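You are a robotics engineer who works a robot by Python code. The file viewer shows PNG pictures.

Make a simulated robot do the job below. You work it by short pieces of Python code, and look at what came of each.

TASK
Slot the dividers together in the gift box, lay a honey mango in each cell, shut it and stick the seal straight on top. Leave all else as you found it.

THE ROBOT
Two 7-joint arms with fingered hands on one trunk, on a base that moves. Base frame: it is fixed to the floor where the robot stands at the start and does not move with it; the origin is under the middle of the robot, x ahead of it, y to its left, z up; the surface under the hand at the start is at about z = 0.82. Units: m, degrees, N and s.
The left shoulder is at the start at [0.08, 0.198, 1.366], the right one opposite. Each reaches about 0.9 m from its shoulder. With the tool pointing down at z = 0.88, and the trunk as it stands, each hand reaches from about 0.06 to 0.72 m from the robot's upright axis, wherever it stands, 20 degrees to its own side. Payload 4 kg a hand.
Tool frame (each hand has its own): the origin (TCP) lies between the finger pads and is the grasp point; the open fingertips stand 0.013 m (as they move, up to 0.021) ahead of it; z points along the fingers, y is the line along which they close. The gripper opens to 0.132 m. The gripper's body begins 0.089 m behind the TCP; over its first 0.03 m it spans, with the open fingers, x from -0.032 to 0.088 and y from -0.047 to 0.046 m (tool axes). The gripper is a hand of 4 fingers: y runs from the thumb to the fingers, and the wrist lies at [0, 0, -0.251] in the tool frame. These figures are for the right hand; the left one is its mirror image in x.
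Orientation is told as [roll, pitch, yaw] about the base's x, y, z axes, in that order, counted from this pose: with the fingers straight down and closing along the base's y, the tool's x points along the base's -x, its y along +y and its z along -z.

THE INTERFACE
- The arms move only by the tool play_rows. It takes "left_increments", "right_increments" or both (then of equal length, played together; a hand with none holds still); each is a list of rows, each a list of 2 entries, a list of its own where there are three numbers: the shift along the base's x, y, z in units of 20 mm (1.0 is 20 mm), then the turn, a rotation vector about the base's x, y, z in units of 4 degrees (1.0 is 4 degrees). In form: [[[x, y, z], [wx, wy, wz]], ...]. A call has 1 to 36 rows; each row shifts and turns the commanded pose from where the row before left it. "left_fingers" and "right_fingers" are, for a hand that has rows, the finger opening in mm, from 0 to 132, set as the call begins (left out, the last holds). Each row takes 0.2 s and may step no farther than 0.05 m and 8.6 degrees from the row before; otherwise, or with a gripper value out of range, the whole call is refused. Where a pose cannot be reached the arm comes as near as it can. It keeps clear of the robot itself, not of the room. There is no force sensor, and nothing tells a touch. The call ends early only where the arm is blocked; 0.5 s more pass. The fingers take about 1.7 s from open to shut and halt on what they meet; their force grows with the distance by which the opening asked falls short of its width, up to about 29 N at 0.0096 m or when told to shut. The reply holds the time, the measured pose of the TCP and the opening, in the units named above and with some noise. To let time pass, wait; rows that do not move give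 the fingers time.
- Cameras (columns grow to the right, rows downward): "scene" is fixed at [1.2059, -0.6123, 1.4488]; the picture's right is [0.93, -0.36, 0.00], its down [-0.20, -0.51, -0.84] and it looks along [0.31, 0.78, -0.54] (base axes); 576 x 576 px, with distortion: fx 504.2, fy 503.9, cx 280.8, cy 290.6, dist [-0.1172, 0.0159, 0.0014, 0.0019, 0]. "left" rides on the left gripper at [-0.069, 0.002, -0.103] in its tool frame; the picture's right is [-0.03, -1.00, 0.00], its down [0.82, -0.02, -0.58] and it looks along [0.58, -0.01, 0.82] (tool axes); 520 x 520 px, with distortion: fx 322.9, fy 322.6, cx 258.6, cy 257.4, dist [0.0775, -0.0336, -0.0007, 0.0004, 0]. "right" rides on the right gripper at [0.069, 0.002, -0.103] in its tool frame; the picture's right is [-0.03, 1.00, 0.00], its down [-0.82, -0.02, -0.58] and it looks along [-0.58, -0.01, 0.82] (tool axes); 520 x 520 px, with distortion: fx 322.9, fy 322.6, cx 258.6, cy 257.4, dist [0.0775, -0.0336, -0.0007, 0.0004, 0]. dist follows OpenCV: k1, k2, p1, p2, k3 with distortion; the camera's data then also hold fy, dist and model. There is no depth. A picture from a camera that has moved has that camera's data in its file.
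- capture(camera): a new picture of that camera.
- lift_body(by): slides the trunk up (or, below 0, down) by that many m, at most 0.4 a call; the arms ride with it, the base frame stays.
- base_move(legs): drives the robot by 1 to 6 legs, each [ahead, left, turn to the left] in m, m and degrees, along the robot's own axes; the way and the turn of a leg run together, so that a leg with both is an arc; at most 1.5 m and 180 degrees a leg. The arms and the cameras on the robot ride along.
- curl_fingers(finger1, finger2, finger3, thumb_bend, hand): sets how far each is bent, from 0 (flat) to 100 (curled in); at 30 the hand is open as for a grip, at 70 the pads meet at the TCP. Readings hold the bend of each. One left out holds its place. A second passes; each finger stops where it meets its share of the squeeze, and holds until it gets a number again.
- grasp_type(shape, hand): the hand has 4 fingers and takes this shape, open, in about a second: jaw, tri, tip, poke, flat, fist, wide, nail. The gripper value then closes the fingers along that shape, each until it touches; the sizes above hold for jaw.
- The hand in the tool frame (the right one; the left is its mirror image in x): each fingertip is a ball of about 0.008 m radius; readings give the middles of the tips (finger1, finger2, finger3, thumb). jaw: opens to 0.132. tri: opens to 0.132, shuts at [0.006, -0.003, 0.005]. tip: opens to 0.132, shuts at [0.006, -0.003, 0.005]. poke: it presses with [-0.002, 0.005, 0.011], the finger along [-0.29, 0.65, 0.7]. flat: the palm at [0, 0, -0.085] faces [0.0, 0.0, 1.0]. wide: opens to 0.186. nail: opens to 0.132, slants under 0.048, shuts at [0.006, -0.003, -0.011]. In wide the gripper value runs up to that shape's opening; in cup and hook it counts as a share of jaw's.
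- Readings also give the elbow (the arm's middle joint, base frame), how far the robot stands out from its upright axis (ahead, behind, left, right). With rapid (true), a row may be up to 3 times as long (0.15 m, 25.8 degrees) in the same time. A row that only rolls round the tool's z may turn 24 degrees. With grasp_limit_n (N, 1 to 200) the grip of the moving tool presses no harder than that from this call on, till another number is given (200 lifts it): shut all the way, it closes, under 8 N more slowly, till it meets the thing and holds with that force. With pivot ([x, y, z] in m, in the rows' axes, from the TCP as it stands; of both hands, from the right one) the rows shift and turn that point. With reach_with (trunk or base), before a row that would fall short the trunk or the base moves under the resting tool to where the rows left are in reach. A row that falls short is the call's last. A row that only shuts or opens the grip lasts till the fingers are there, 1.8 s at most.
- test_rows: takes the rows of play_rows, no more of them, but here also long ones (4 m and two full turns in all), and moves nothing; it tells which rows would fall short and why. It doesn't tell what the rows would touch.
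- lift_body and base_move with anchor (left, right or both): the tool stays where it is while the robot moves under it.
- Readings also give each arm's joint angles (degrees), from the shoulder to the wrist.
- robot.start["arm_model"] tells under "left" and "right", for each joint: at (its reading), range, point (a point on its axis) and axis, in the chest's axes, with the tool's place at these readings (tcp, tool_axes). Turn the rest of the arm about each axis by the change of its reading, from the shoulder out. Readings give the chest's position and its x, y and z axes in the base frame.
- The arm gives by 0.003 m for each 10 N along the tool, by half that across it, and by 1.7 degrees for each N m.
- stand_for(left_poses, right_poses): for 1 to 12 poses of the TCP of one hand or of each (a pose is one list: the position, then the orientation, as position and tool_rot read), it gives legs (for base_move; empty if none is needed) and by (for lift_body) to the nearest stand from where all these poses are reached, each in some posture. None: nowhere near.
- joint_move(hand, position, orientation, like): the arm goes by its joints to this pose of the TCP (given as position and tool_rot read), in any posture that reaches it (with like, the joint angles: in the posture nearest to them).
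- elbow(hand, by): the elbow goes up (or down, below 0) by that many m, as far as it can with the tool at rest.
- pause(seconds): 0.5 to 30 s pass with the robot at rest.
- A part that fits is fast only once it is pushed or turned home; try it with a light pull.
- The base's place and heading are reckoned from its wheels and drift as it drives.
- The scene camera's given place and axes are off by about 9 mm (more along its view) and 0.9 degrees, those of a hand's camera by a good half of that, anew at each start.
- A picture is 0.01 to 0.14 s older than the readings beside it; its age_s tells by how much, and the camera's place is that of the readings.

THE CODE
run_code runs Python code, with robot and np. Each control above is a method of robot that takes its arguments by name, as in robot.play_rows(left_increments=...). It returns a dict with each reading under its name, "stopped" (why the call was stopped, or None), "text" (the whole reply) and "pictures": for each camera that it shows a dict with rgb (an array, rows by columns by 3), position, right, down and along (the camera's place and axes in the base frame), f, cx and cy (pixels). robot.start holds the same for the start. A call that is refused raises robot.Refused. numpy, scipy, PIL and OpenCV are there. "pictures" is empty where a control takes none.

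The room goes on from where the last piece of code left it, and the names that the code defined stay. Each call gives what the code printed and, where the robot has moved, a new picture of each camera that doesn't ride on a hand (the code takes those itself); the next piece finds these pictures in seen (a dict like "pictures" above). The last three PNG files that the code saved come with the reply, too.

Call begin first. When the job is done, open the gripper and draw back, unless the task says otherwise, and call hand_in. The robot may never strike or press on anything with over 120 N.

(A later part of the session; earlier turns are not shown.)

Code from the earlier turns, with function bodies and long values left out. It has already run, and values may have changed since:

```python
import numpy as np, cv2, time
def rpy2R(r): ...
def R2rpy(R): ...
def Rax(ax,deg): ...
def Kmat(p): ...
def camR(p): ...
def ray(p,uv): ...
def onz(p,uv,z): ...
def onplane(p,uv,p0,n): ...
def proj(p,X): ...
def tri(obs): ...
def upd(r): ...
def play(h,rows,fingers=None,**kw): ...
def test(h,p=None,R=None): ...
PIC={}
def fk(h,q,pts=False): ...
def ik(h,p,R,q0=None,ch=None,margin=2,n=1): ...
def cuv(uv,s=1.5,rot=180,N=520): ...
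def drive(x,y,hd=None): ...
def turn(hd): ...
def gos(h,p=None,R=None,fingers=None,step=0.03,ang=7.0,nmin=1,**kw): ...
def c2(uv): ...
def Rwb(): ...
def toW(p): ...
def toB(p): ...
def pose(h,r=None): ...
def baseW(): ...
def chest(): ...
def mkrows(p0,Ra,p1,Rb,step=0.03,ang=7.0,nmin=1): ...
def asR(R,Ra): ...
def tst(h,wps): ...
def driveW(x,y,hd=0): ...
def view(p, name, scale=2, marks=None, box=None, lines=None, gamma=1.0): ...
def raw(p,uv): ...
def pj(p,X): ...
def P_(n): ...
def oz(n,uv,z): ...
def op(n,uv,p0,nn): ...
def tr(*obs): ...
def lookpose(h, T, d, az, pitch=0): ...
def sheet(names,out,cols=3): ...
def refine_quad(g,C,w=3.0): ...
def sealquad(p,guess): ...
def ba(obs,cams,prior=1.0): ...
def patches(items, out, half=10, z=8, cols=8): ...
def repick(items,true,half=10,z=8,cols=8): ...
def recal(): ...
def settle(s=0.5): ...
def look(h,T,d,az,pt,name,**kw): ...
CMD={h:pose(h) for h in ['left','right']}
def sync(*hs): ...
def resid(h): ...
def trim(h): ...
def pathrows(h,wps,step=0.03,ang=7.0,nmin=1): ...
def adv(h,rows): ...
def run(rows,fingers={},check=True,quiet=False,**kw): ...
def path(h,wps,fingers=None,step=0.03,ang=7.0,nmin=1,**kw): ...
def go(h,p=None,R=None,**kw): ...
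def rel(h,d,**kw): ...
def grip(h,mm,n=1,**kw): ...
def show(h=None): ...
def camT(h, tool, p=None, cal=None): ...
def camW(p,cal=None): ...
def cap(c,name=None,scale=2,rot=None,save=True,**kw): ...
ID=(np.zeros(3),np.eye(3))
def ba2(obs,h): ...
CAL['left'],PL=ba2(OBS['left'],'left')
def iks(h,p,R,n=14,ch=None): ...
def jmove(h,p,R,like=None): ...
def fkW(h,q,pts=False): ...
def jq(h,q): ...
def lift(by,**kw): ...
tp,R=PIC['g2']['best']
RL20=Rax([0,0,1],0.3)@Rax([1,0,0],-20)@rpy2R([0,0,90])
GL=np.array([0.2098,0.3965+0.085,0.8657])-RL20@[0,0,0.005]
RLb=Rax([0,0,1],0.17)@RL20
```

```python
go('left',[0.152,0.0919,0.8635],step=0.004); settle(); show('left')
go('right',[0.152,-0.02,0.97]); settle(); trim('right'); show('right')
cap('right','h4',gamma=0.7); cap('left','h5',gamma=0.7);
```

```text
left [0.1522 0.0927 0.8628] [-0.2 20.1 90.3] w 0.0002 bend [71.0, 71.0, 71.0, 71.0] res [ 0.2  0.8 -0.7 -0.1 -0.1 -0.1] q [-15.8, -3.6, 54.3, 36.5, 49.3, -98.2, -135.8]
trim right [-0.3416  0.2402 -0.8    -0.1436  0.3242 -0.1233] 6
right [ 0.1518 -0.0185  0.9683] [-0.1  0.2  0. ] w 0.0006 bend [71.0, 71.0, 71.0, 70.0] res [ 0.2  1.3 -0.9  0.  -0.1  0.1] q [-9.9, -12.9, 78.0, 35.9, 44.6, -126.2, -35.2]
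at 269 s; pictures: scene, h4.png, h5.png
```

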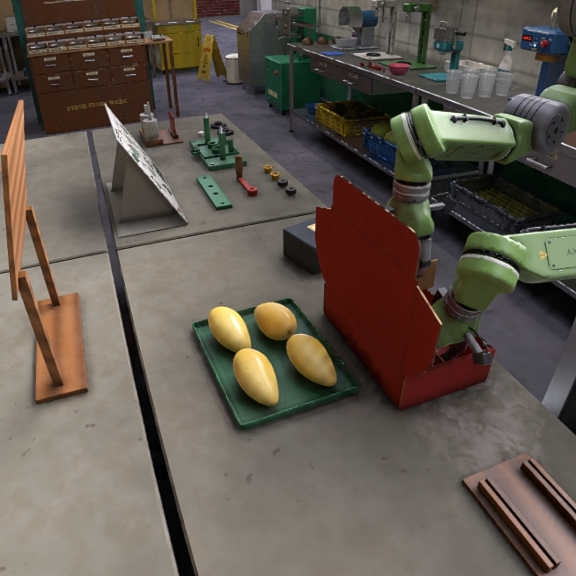

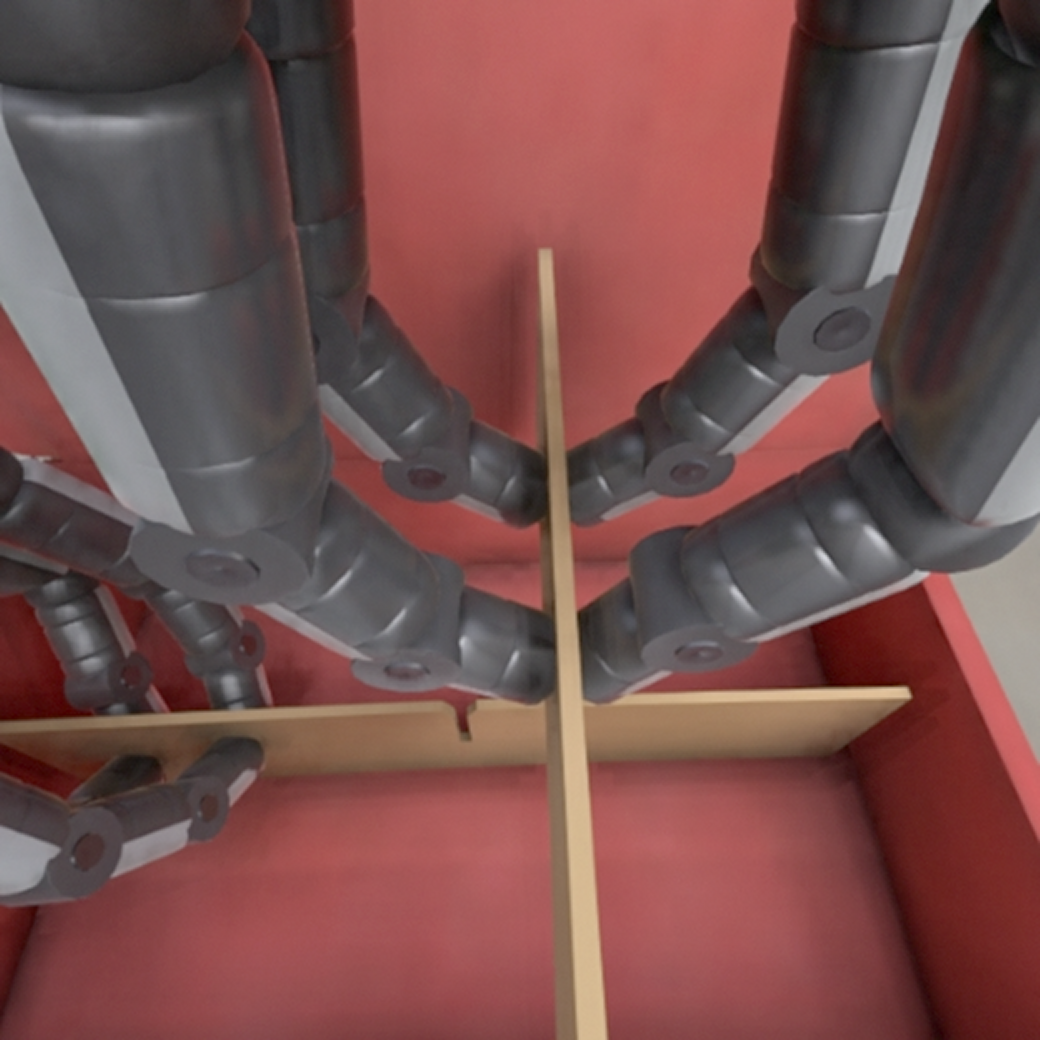

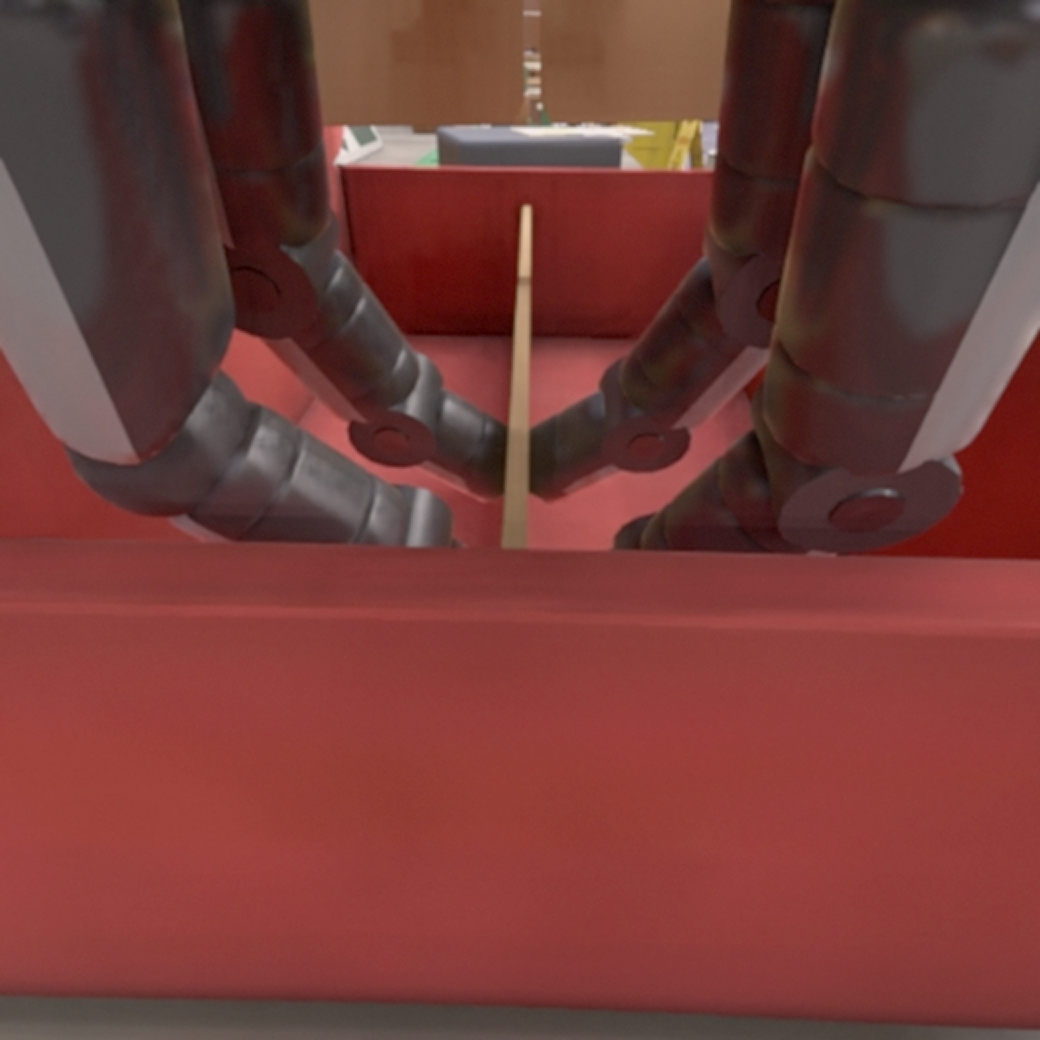

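```python
p=PIC['h4']; tp,R=p['best']; print(tp,R2rpy(R),CMD['right'][0])
for n,uv in dict(slot_top=(461,704),slot_bot=(465,740),endR=(909,692),endRb=(832,754),left=(20,728)).items():
    X=op('h4',uv,[0.1515,0,0],[1,0,0]); print(n,X,oz('h4',uv,0.8825))
print('wall',oz('h4',(922,582),0.894),oz('h4',(1035,835),0.894),'floor',oz('h4',(848,748),0.8225),oz('h4',(940,1030),0.8225))
q=camT('right',ID)
for n,uv,z in [('far top',(545,249),-0.0093),('near top',(591,1030),-0.0114),('mid top',(569,690),-0.0107),('bot edge left',(547,720),0.049),('bot edge left',(557,1000),0.049),('bot far',(537,440),0.05)]:
    print(n,op(q,uv,[0,0,z],[0,0,1]))
for n,uv in dict(mouth=(533,122),slot=(532,20),bl=(330,124),br=(720,121)).items(): print(n,op('h5',uv,[0,-0.0175,0],[0,1,0]))
print('long far end',op('h5',(526.5,206),[0,-0.125,0],[0,1,0]),'slot',op('h5',(524,280),[0,0.005,0],[0,1,0]))
view(p,'z1',box=(380,640,640,800),gamma=0.7);
```

```text
[ 0.1517 -0.0187  0.9688] [-0.0754  0.2432 -0.0646] [ 0.1517 -0.0198  0.9692]
slot_top [0.1515 0.0052 0.8915] [0.1547 0.006  0.8825]
slot_bot [0.1515 0.0065 0.8588] [0.1444 0.0045 0.8825]
endR [ 0.1515 -0.1161  0.8963] [ 0.1566 -0.1245  0.8825]
endRb [ 0.1515 -0.118   0.8377] [ 0.1392 -0.0973  0.8825]
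left [0.1515 0.1279 0.8841] [0.1521 0.1292 0.8825]
wall [ 0.1865 -0.1339  0.894 ] [ 0.1171 -0.1339  0.894 ] floor [ 0.1578 -0.1314  0.8225] [ 0.0778 -0.1322  0.8225]
far top [-0.0815 -0.0006 -0.0093]
near top [ 0.0669  0.0005 -0.0114]
mid top [ 0.03    0.0004 -0.0107]
bot edge left [0.0143 0.0013 0.049 ]
bot edge left [0.0647 0.0017 0.049 ]
bot far [-0.0741  0.0007  0.05  ]
mouth [ 0.1528 -0.0175  0.9192]
slot [ 0.1534 -0.0175  0.9403]
bl [ 0.2083 -0.0175  0.9178]
br [ 0.1026 -0.0175  0.9195]
long far end [ 0.157  -0.125   0.8829] slot [0.1542 0.005  0.8841]
at 269 s; pictures: z1.png
```

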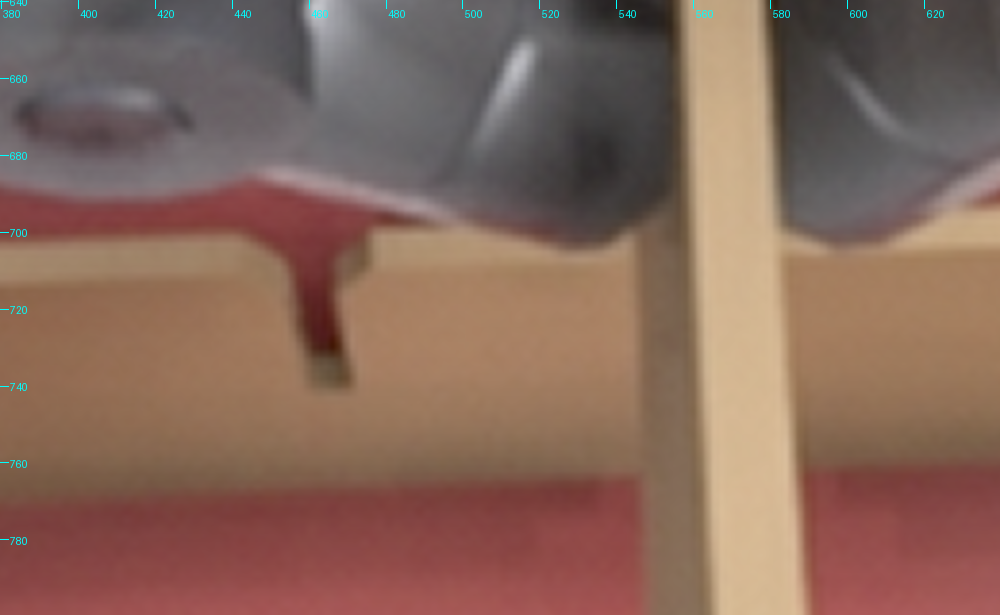

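```python
def about(h,piv,Rd,d=(0,0,0)):
    p,R=CMD[h]; return np.array(piv)+Rd@(p-np.array(piv))+np.array(d),Rd@R
go('left',*about('left',[0.1545,0.006,0.88],Rax([0,0,1],-0.55),(-0.0015,0,0)),nmin=2)
RS=Rax([0,0,1],0.9)@Rax([0,1,0],-0.9)@CMD['right'][1]
MO=CMD['right'][1].T@(np.array([0.1528,-0.0195,0.9194])-CMD['right'][0]); print(MO)
go('right',np.array([0.153,-0.012,0.90])-RS@MO,RS,step=0.01); settle()
cap('right','h6',save=False); view(PIC['h6'],'z1',box=(380,600,700,800),gamma=0.7)
go('right',np.array([0.153,0.006,0.8865])-RS@MO,RS,step=0.006); settle(); show()
cap('right','h7',gamma=0.7); cap('left','h8',save=False); view(PIC['h8'],'z2',box=(380,100,680,360),gamma=0.7);
```

```text
[-0.0014  0.0004  0.0498]
left [0.1516 0.0929 0.8634] [-0.1 19.9 90. ] w 0.0002 bend [71.0, 71.0, 71.0, 71.0] res [ 0.3  1.  -0.1  0.1 -0.   0.1] q [-15.9, -3.8, 55.4, 34.7, 49.0, -97.2, -137.0]
right [0.1498 0.0043 0.9365] [ 0.1 -0.6  0.9] w 0.0006 bend [71.0, 71.0, 71.0, 70.0] res [-1.3 -1.4  0.2  0.2 -0.   0.1] q [-13.0, -11.8, 72.4, 36.8, 40.4, -119.3, -37.2]
baseW [-0.3591  0.1018  0.2   ] trunk [-0.81, 0.03] t 273.6
at 274 s; pictures: scene, z1.png, h7.png, z2.png
```

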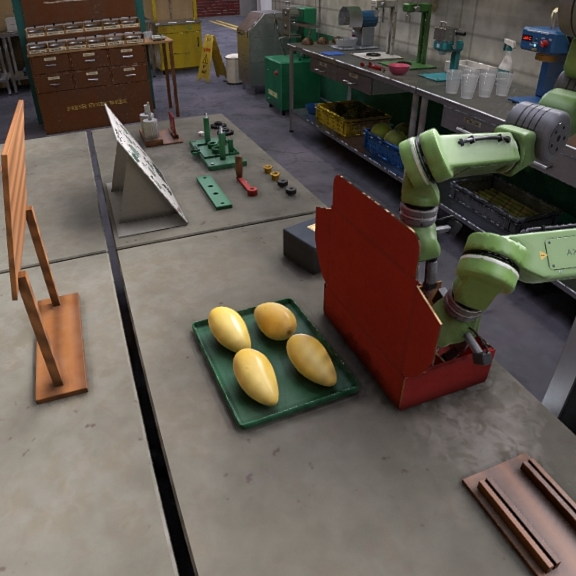

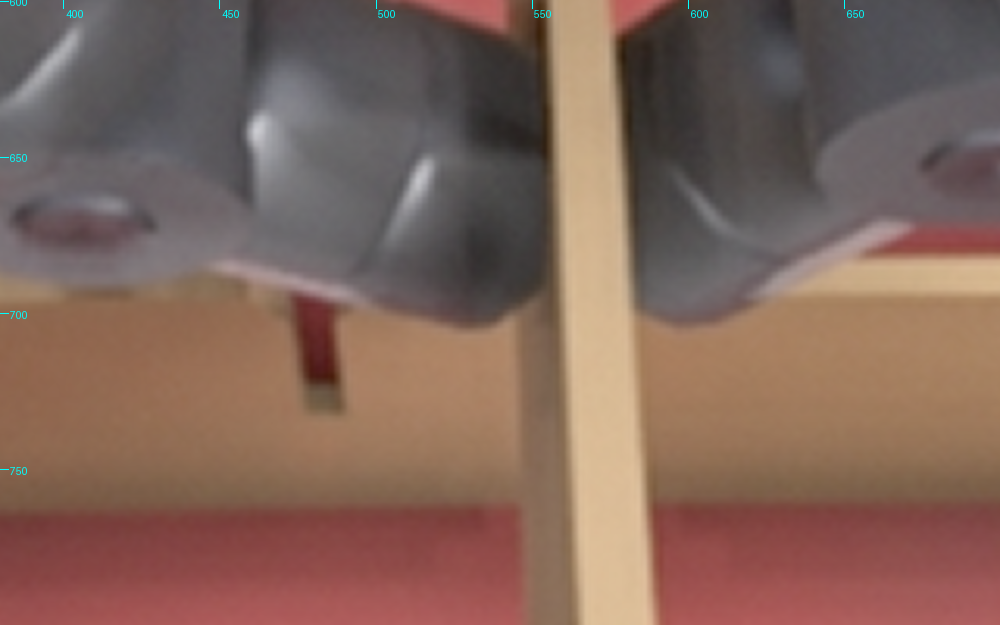

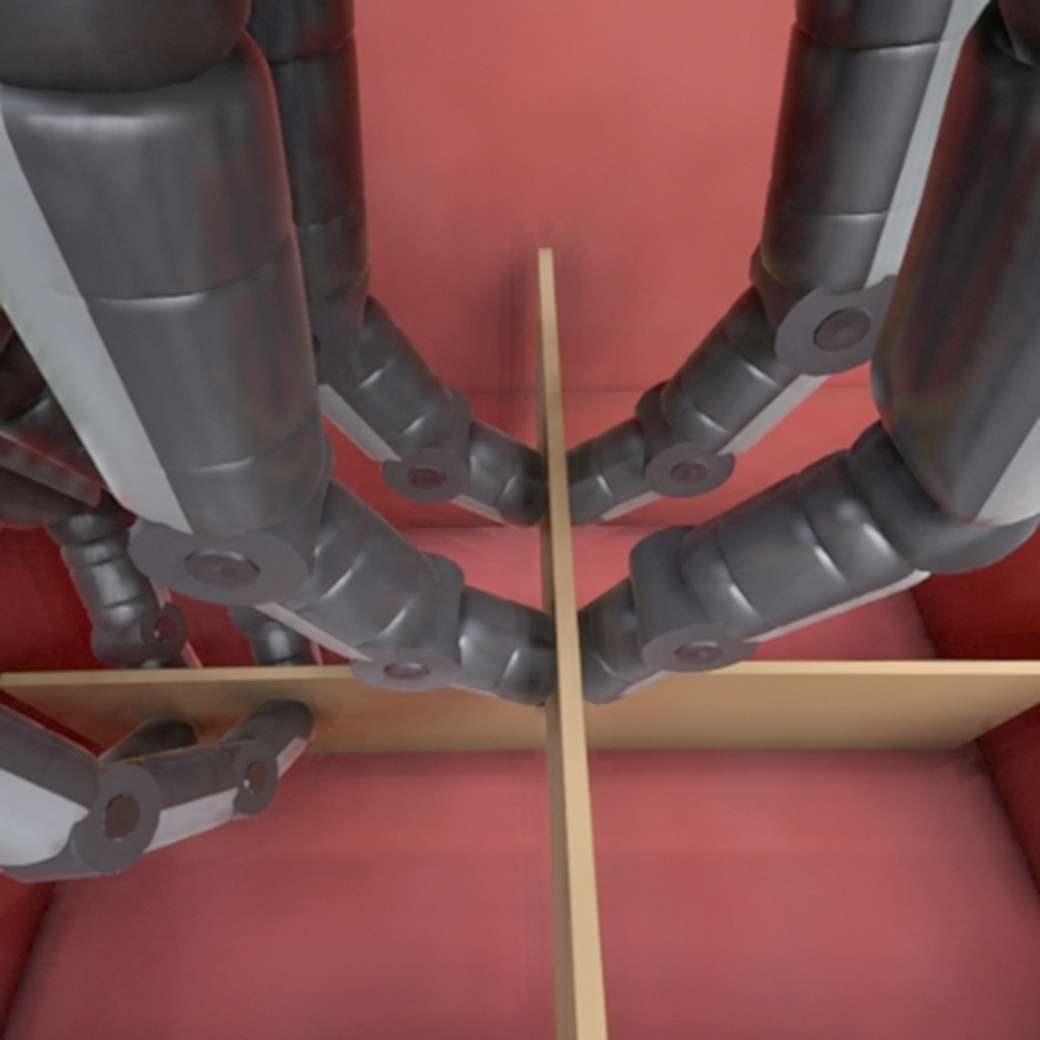

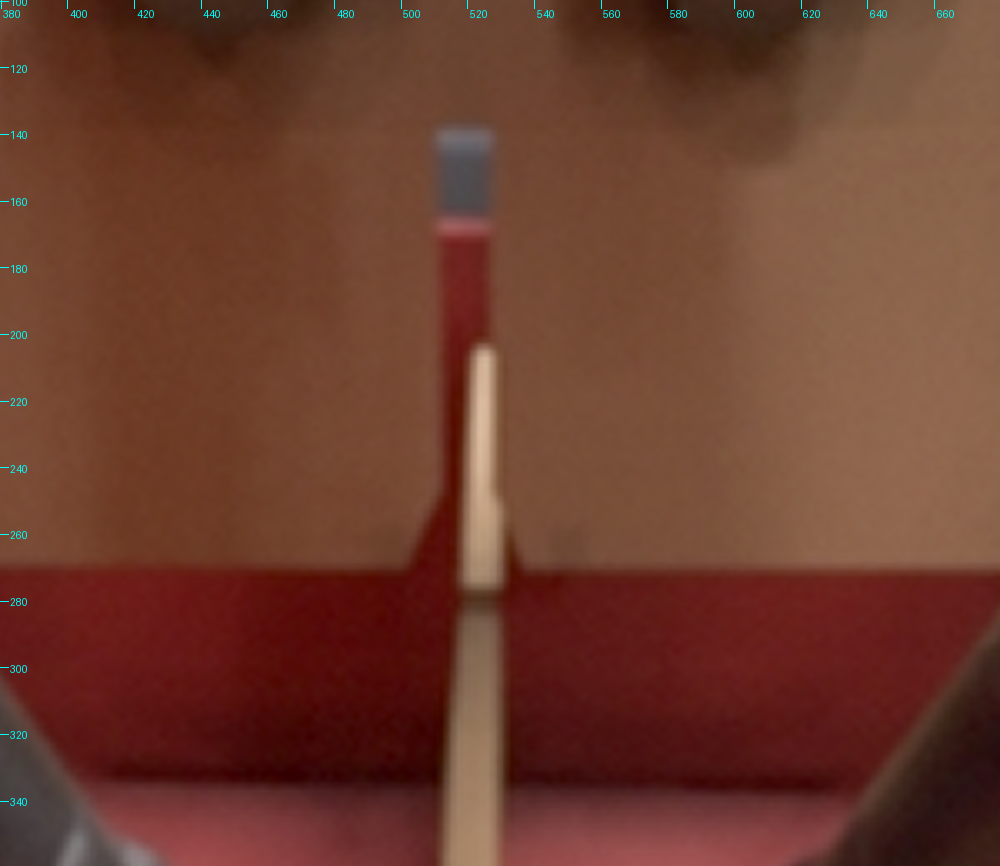

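```python
view(PIC['h7'],'z1',box=(480,640,640,760),gamma=0.7)
for n,uv in [('h6',(483,731.5)),('h7',(537,708))]:
    p=PIC[n]; tp,R=p['best']; X=oz(n,uv,0.8525); print(n,X,R.T@(X-tp),tp,R2rpy(R))
print(oz('h7',(1,679),0.8825))
```

```text
h6 [0.1511 0.0068 0.8525] [0.0014 0.0188 0.0966] [ 0.1518 -0.012   0.9491] [-0.0048 -0.5871  0.8017]
h7 [0.1524 0.008  0.8525] [-0.0009  0.0026  0.0839] [0.1507 0.0053 0.9364] [ 0.0373 -0.6057  0.8286]
[0.151  0.1387 0.8825]
at 274 s; pictures: z1.png
```

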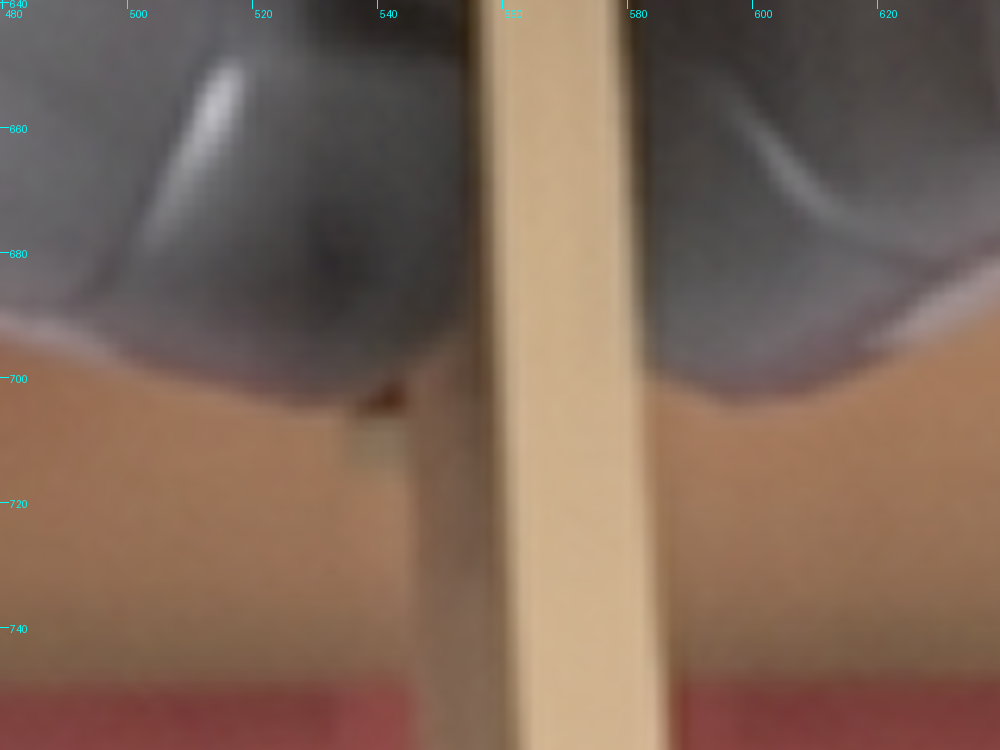

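```python
rel('right',[-0.0012,0.0012,0]); rel('right',[0,0,-0.016],step=0.002); settle(); show()
cap('right','h9',gamma=0.7); cap('left','h10',save=False); view(PIC['h10'],'z2',box=(380,130,680,390),gamma=0.7);
```

```text
left [0.1516 0.0929 0.8634] [-0.1 19.9 90. ] w 0.0002 bend [71.0, 71.0, 71.0, 71.0] res [ 0.3  1.  -0.1  0.1 -0.   0.1] q [-15.9, -3.8, 55.4, 34.7, 49.0, -97.2, -137.0]
right [0.1502 0.0063 0.9198] [ 0.1 -0.6  0.9] w 0.0006 bend [71.0, 71.0, 71.0, 70.0] res [ 0.3 -0.7 -0.5  0.2 -0.   0.1] q [-13.2, -11.6, 70.1, 37.1, 38.9, -116.4, -38.6]
baseW [-0.3591  0.1018  0.2   ] trunk [-0.81, 0.03] t 276.7
at 277 s; pictures: scene, h9.png, z2.png
```

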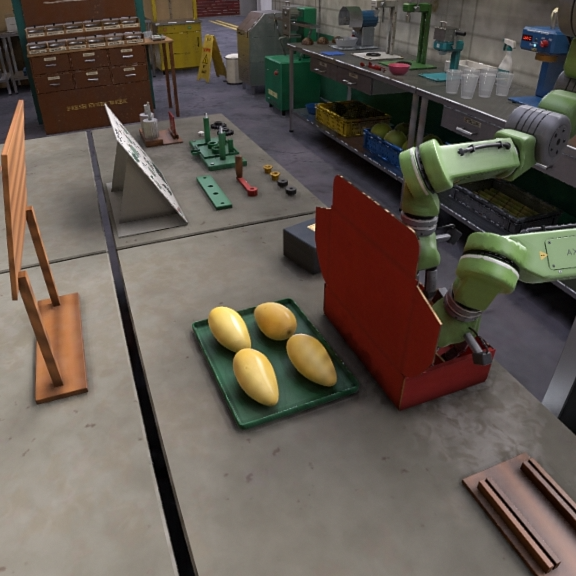

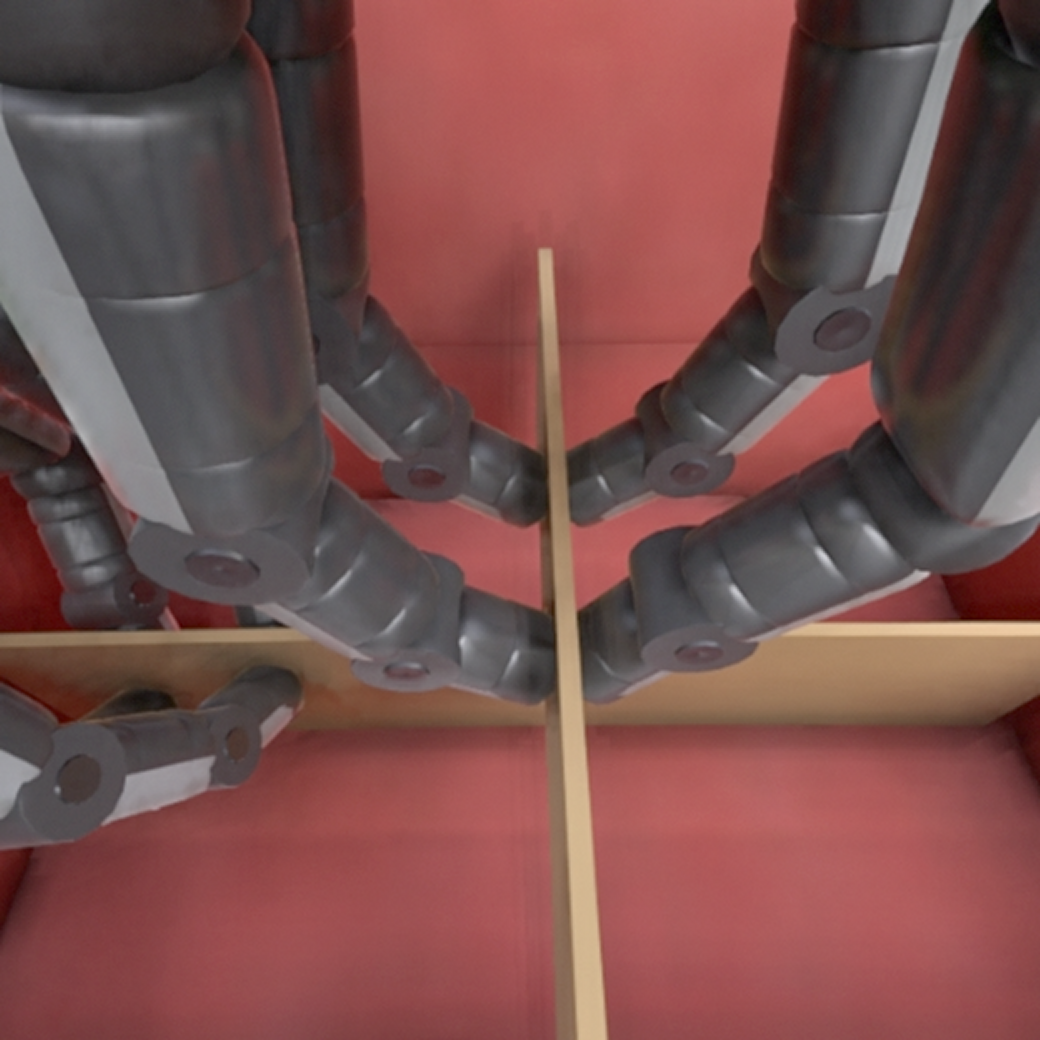

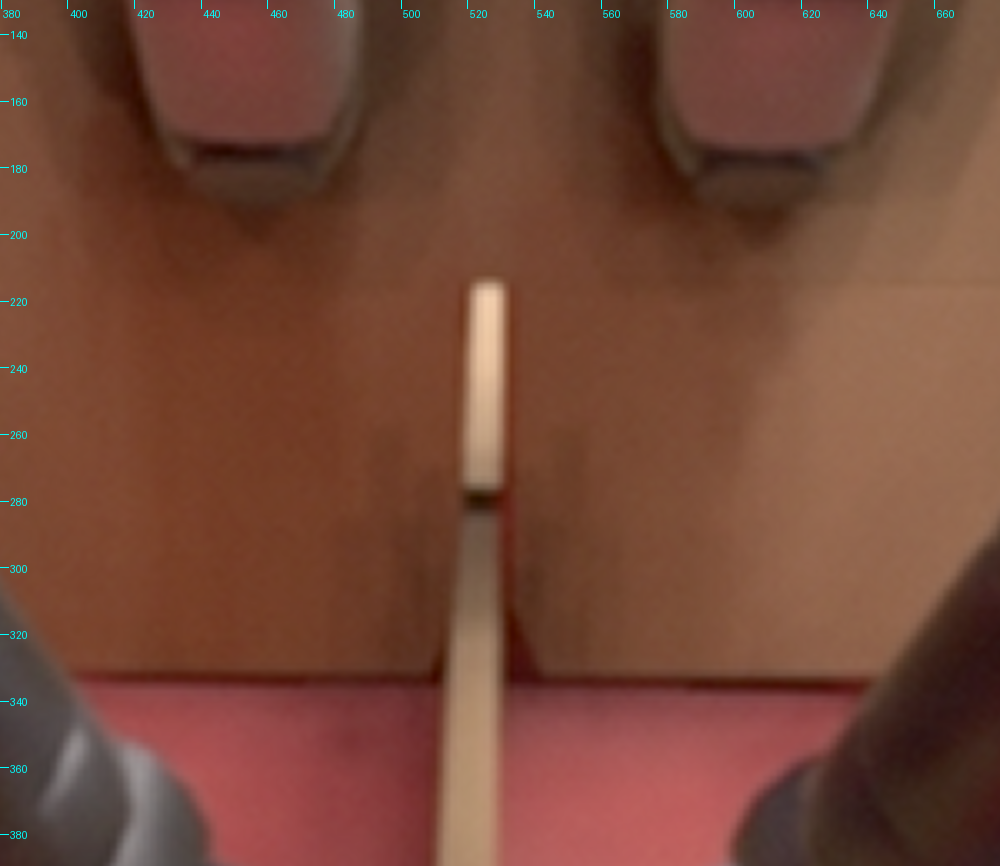

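```python
rel('right',[0.0004,0,-0.022],step=0.003); settle(); show('right')
cap('left','h11',save=False); view(PIC['h11'],'z1',box=(330,160,730,480),gamma=0.7)
p=cap('right','h12',save=False)
d=np.abs(p['rgb'][::-1,::-1][110:135,265:280].astype(float)-PIC['h9']['rgb'][::-1,::-1][110:135,265:280]).mean(); print('far corner change',d)
rel('right',[0,0,-0.02],step=0.003); settle(); show()
cap('right','h13',gamma=0.7); cap('left','h14',save=False); view(PIC['h14'],'z2',box=(330,160,730,560),gamma=0.7);
```

```text
right [0.1493 0.0072 0.8973] [ 0.1 -0.6  0.9] w 0.0006 bend [71.0, 71.0, 71.0, 70.0] res [-0.9  0.3 -1.   0.2 -0.   0.1] q [-13.4, -10.5, 66.5, 36.8, 36.7, -112.5, -40.5]
far corner change 3.2577777777777777
left [0.1514 0.0927 0.8633] [-0.1 19.9 89.9] w 0.0002 bend [71.0, 71.0, 71.0, 71.0] res [ 0.1  0.8 -0.2  0.1 -0.   0. ] q [-15.9, -3.7, 55.3, 34.7, 49.0, -97.2, -137.0]
right [0.1485 0.0058 0.8766] [ 0.1 -0.7  0.9] w 0.0006 bend [71.0, 71.0, 71.0, 70.0] res [-1.7 -1.1 -1.7  0.2 -0.1  0.1] q [-13.1, -9.5, 63.3, 36.6, 34.9, -108.8, -42.7]
baseW [-0.3591  0.1018  0.2   ] trunk [-0.81, 0.03] t 281.5
at 281 s; pictures: scene, z1.png, h13.png, z2.png
```

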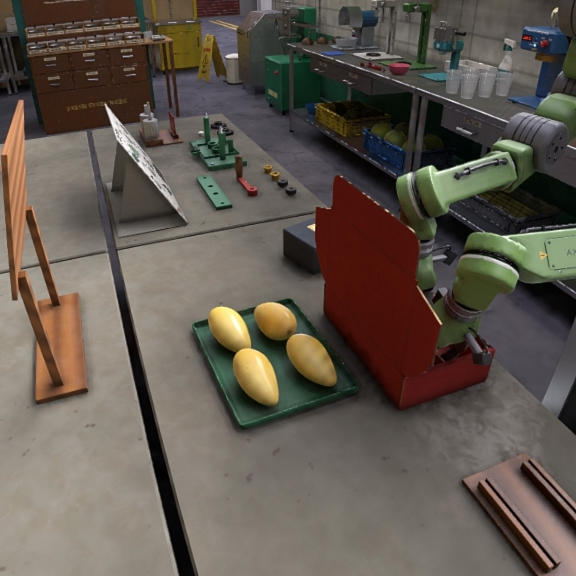

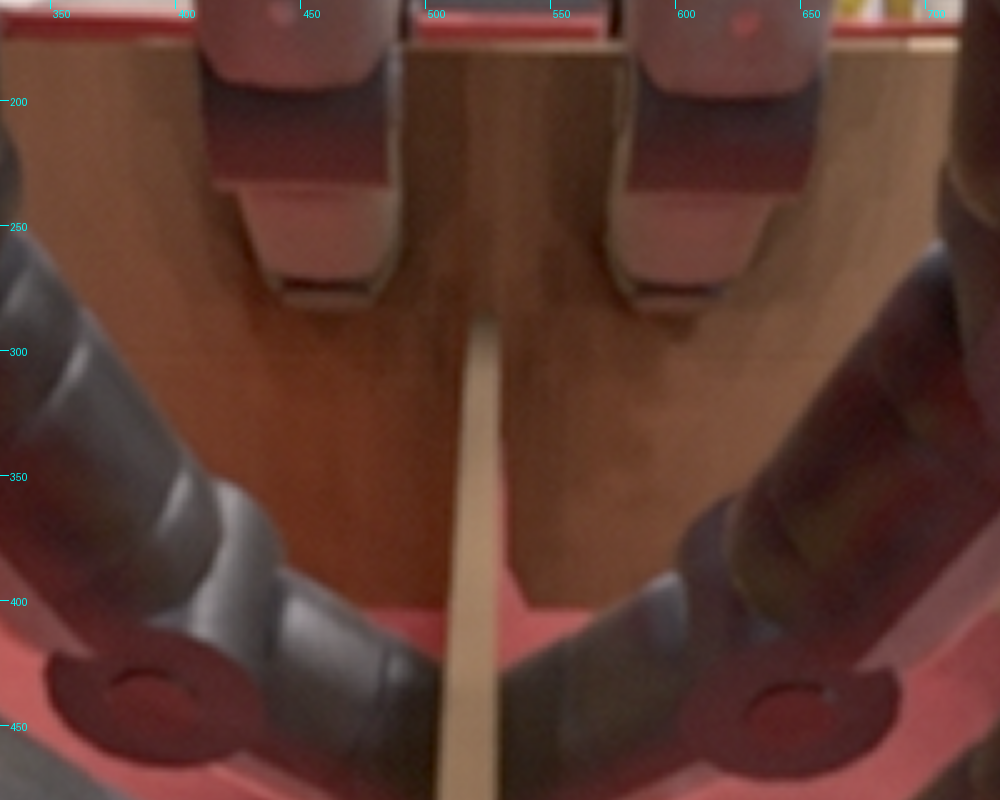

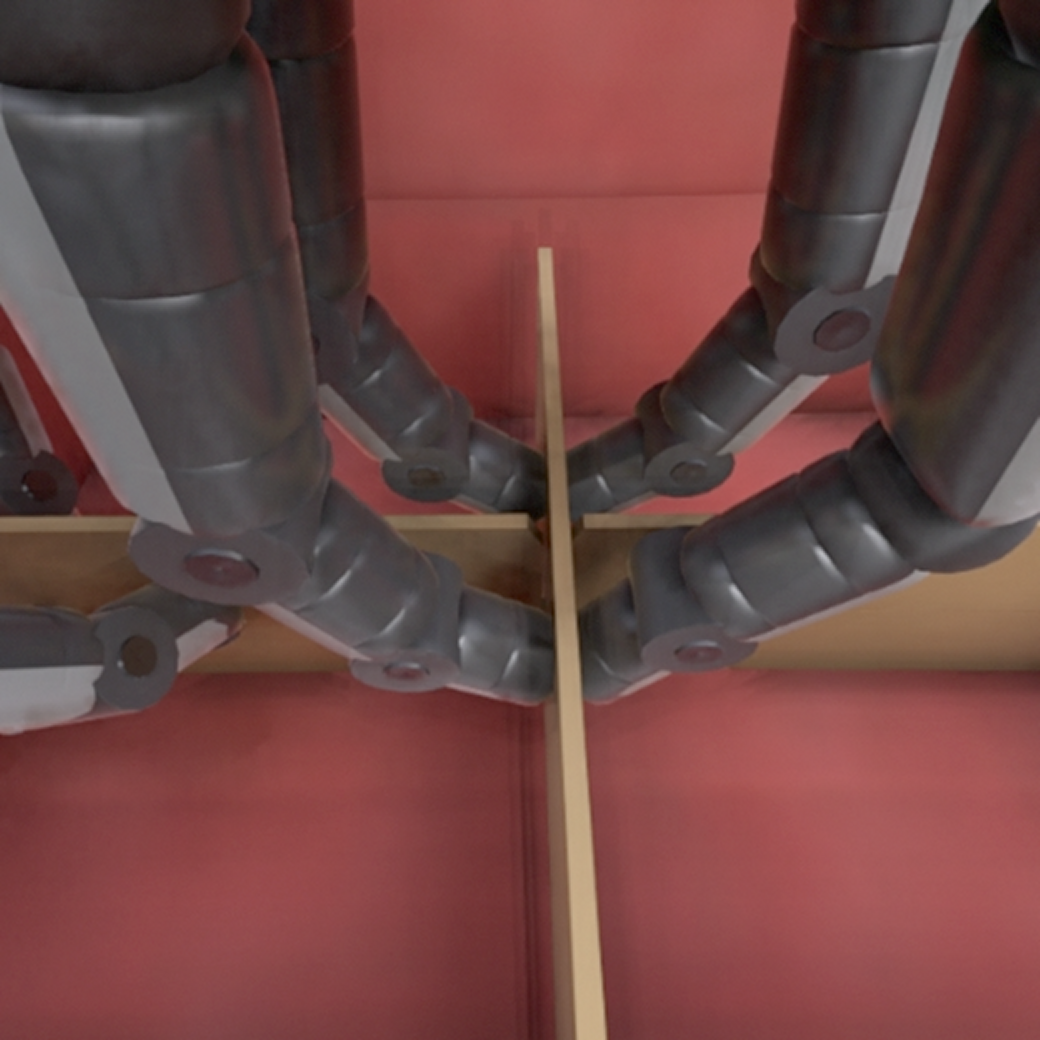

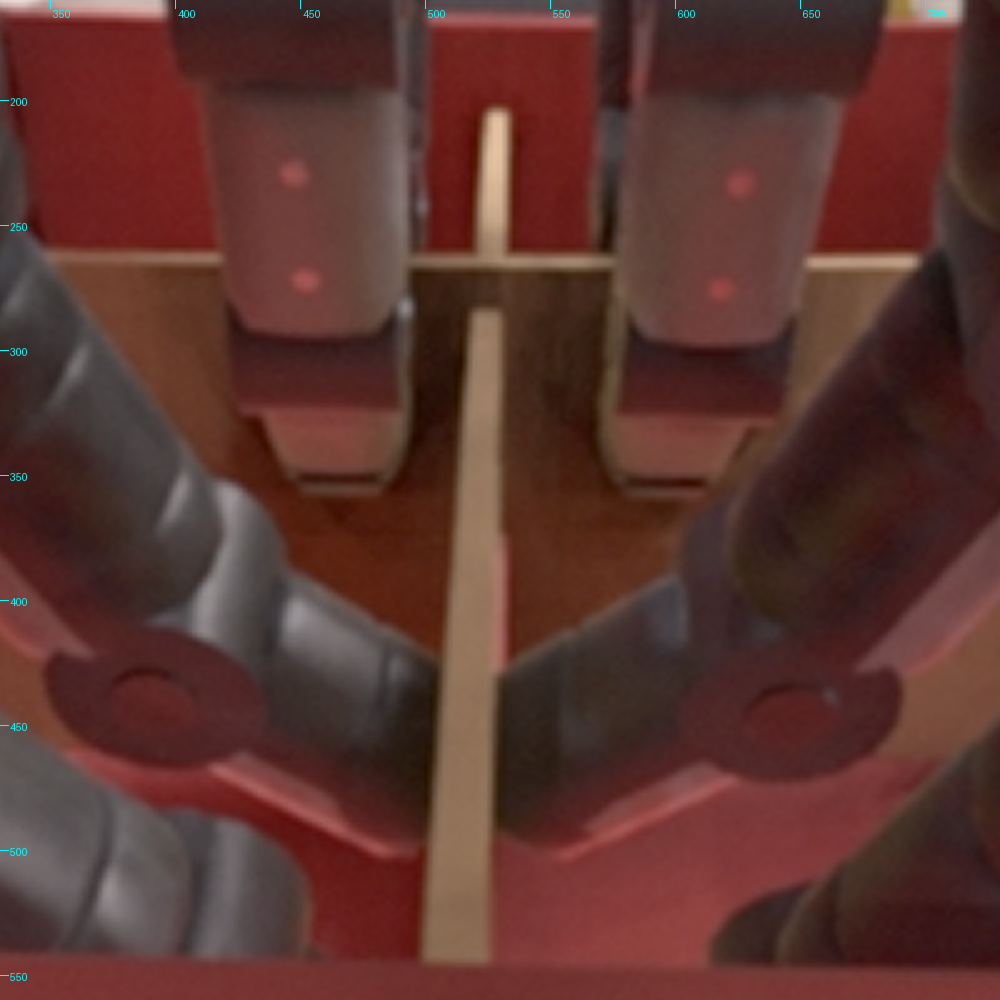

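```python
rel('right',[0.0003,0,-0.0045],step=0.0015); settle()
cap('left','h15',save=False); view(PIC['h15'],'z1',box=(430,200,630,360),gamma=0.7)
grip('left',14); settle()
rel('right',[0,0,-0.002],step=0.001); settle(); show()
cap('right','h16',gamma=0.7); cap('left','h17',save=False); view(PIC['h17'],'z2',box=(430,200,630,360),gamma=0.7);
```

```text
left [0.1516 0.0931 0.8638] [-0.1 19.9 90. ] w 0.0143 bend [66.0, 66.0, 66.0, 66.0] res [ 0.3  1.2  0.3  0.1 -0.   0.1] q [-15.8, -3.7, 55.3, 34.7, 49.0, -97.2, -137.0]
right [0.1498 0.0066 0.873 ] [ 0.1 -0.8  1. ] w 0.0007 bend [71.0, 71.0, 71.0, 70.0] res [-0.8 -0.3  1.2  0.2 -0.2  0.2] q [-13.1, -8.9, 62.2, 36.3, 34.3, -107.7, -43.2]
baseW [-0.3591  0.1018  0.2   ] trunk [-0.81, 0.03] t 285.8
at 286 s; pictures: scene, z1.png, h16.png, z2.png
```

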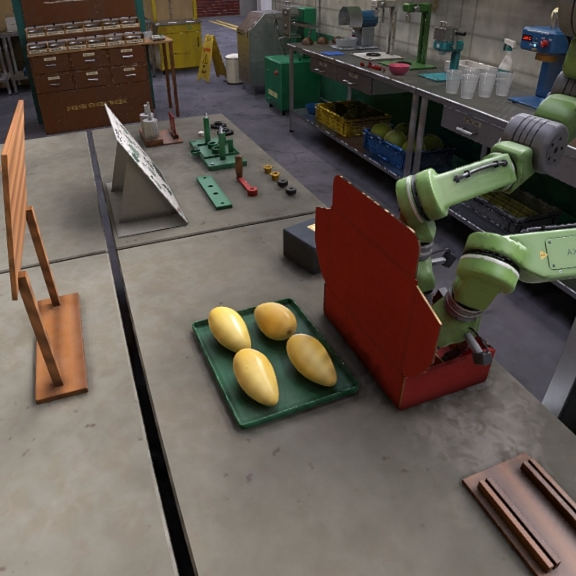

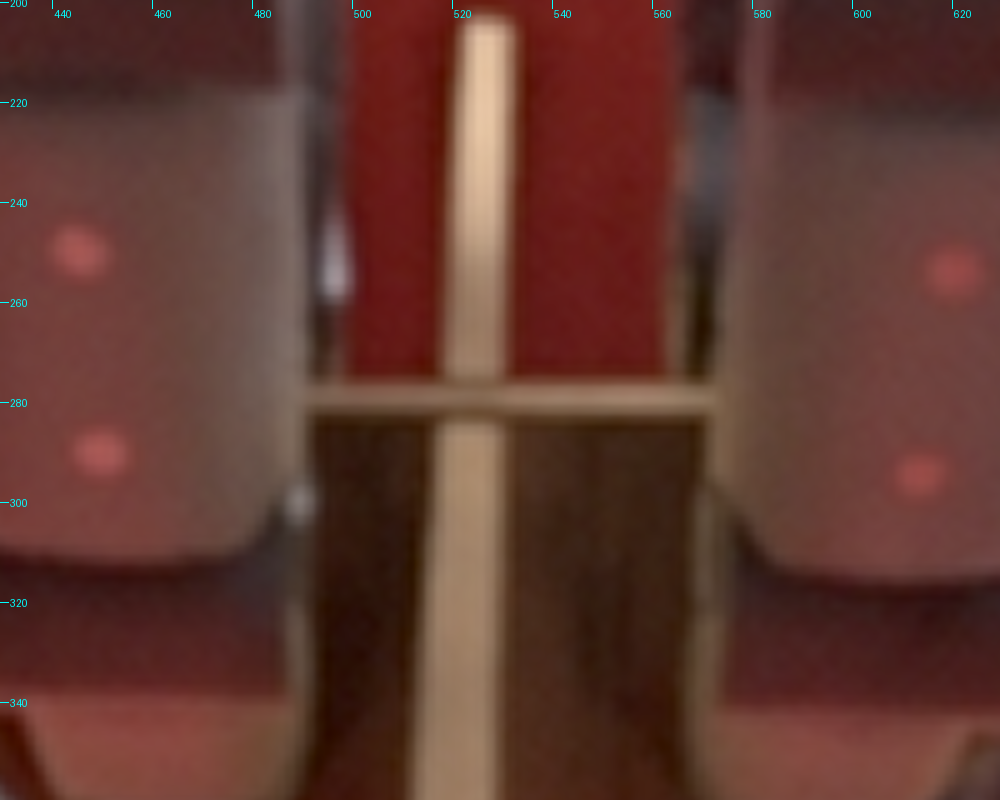

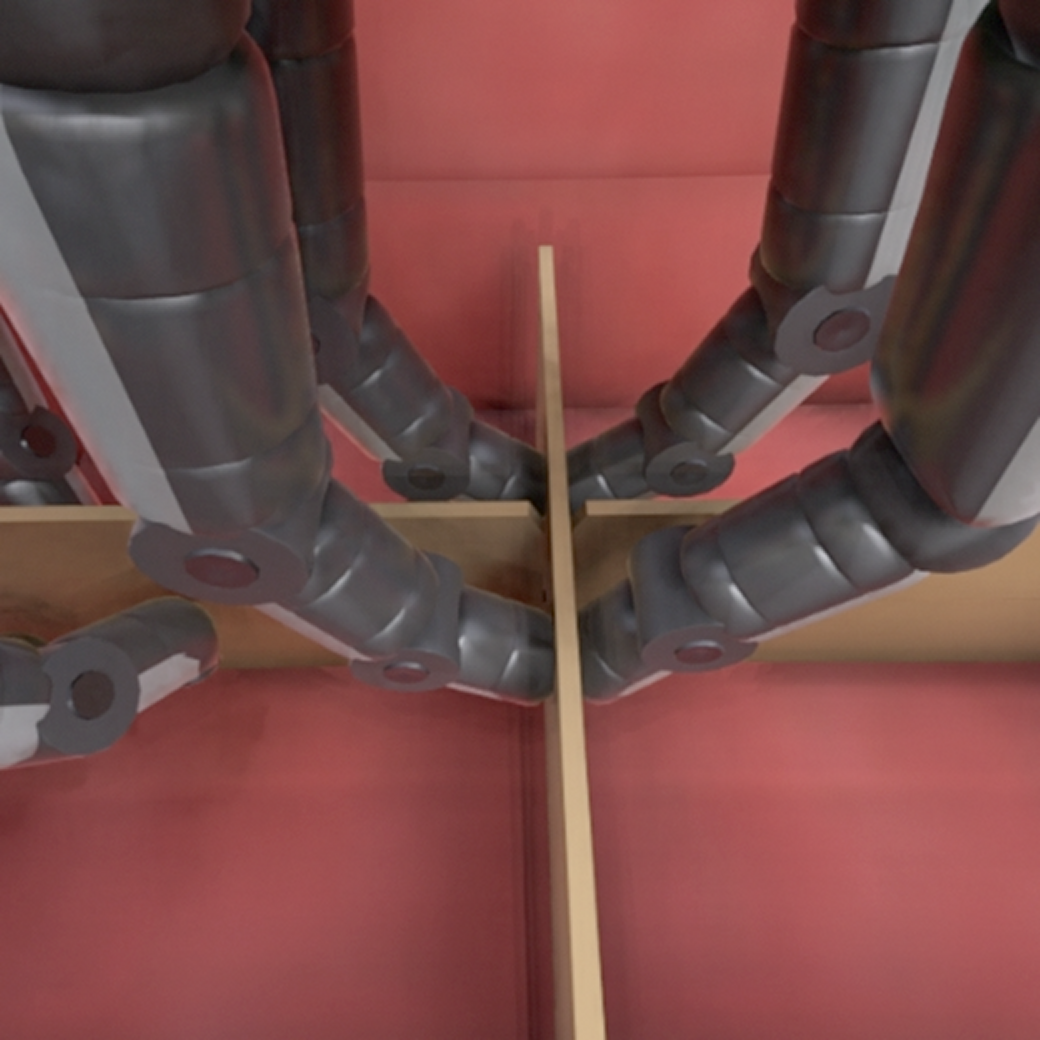

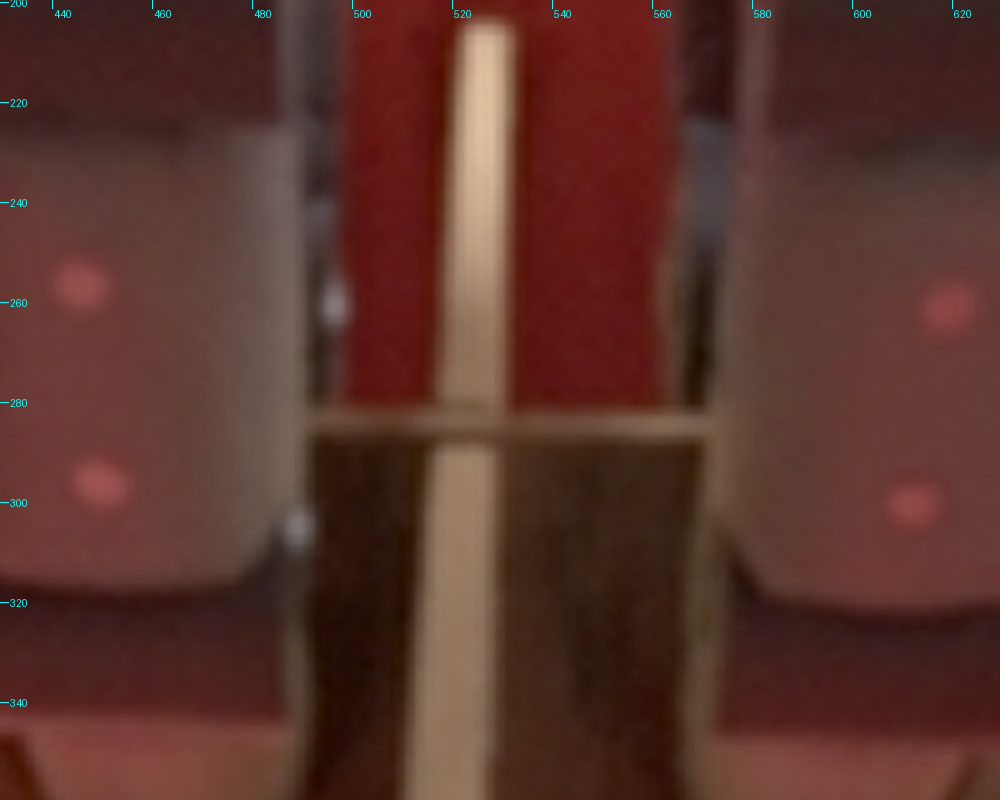

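```python
grip('right',16); grip('left',20); settle()
rel('left',[0,0.005,0.04],step=0.01); rel('left',[-0.02,0.15,0.09])
rel('right',[0,0,0.04],step=0.01); go('right',[0.12,0.0,1.0],[0,0,0],fingers=132); settle(); show()
cap('right','i1',gamma=0.8);
```

```text
left [0.1316 0.2457 0.9929] [-0.1 19.9 90. ] w 0.02 bend [64.0, 64.0, 64.0, 64.0] res [ 0.3 -1.2 -0.6  0.1 -0.   0.1] q [4.4, -21.3, 83.8, 40.6, 67.9, -130.5, -132.6]
right [ 0.1195 -0.001   0.9999] [ 0.  -0.3  0.2] w 0.1319 bend [30.0, 30.0, 30.0, 30.0] res [-0.5 -1.  -0.1  0.  -0.3  0.2] q [-13.1, -22.5, 87.6, 40.3, 49.0, -132.9, -27.9]
baseW [-0.3591  0.1018  0.2   ] trunk [-0.81, 0.03] t 295.2
at 295 s; pictures: scene, i1.png
```

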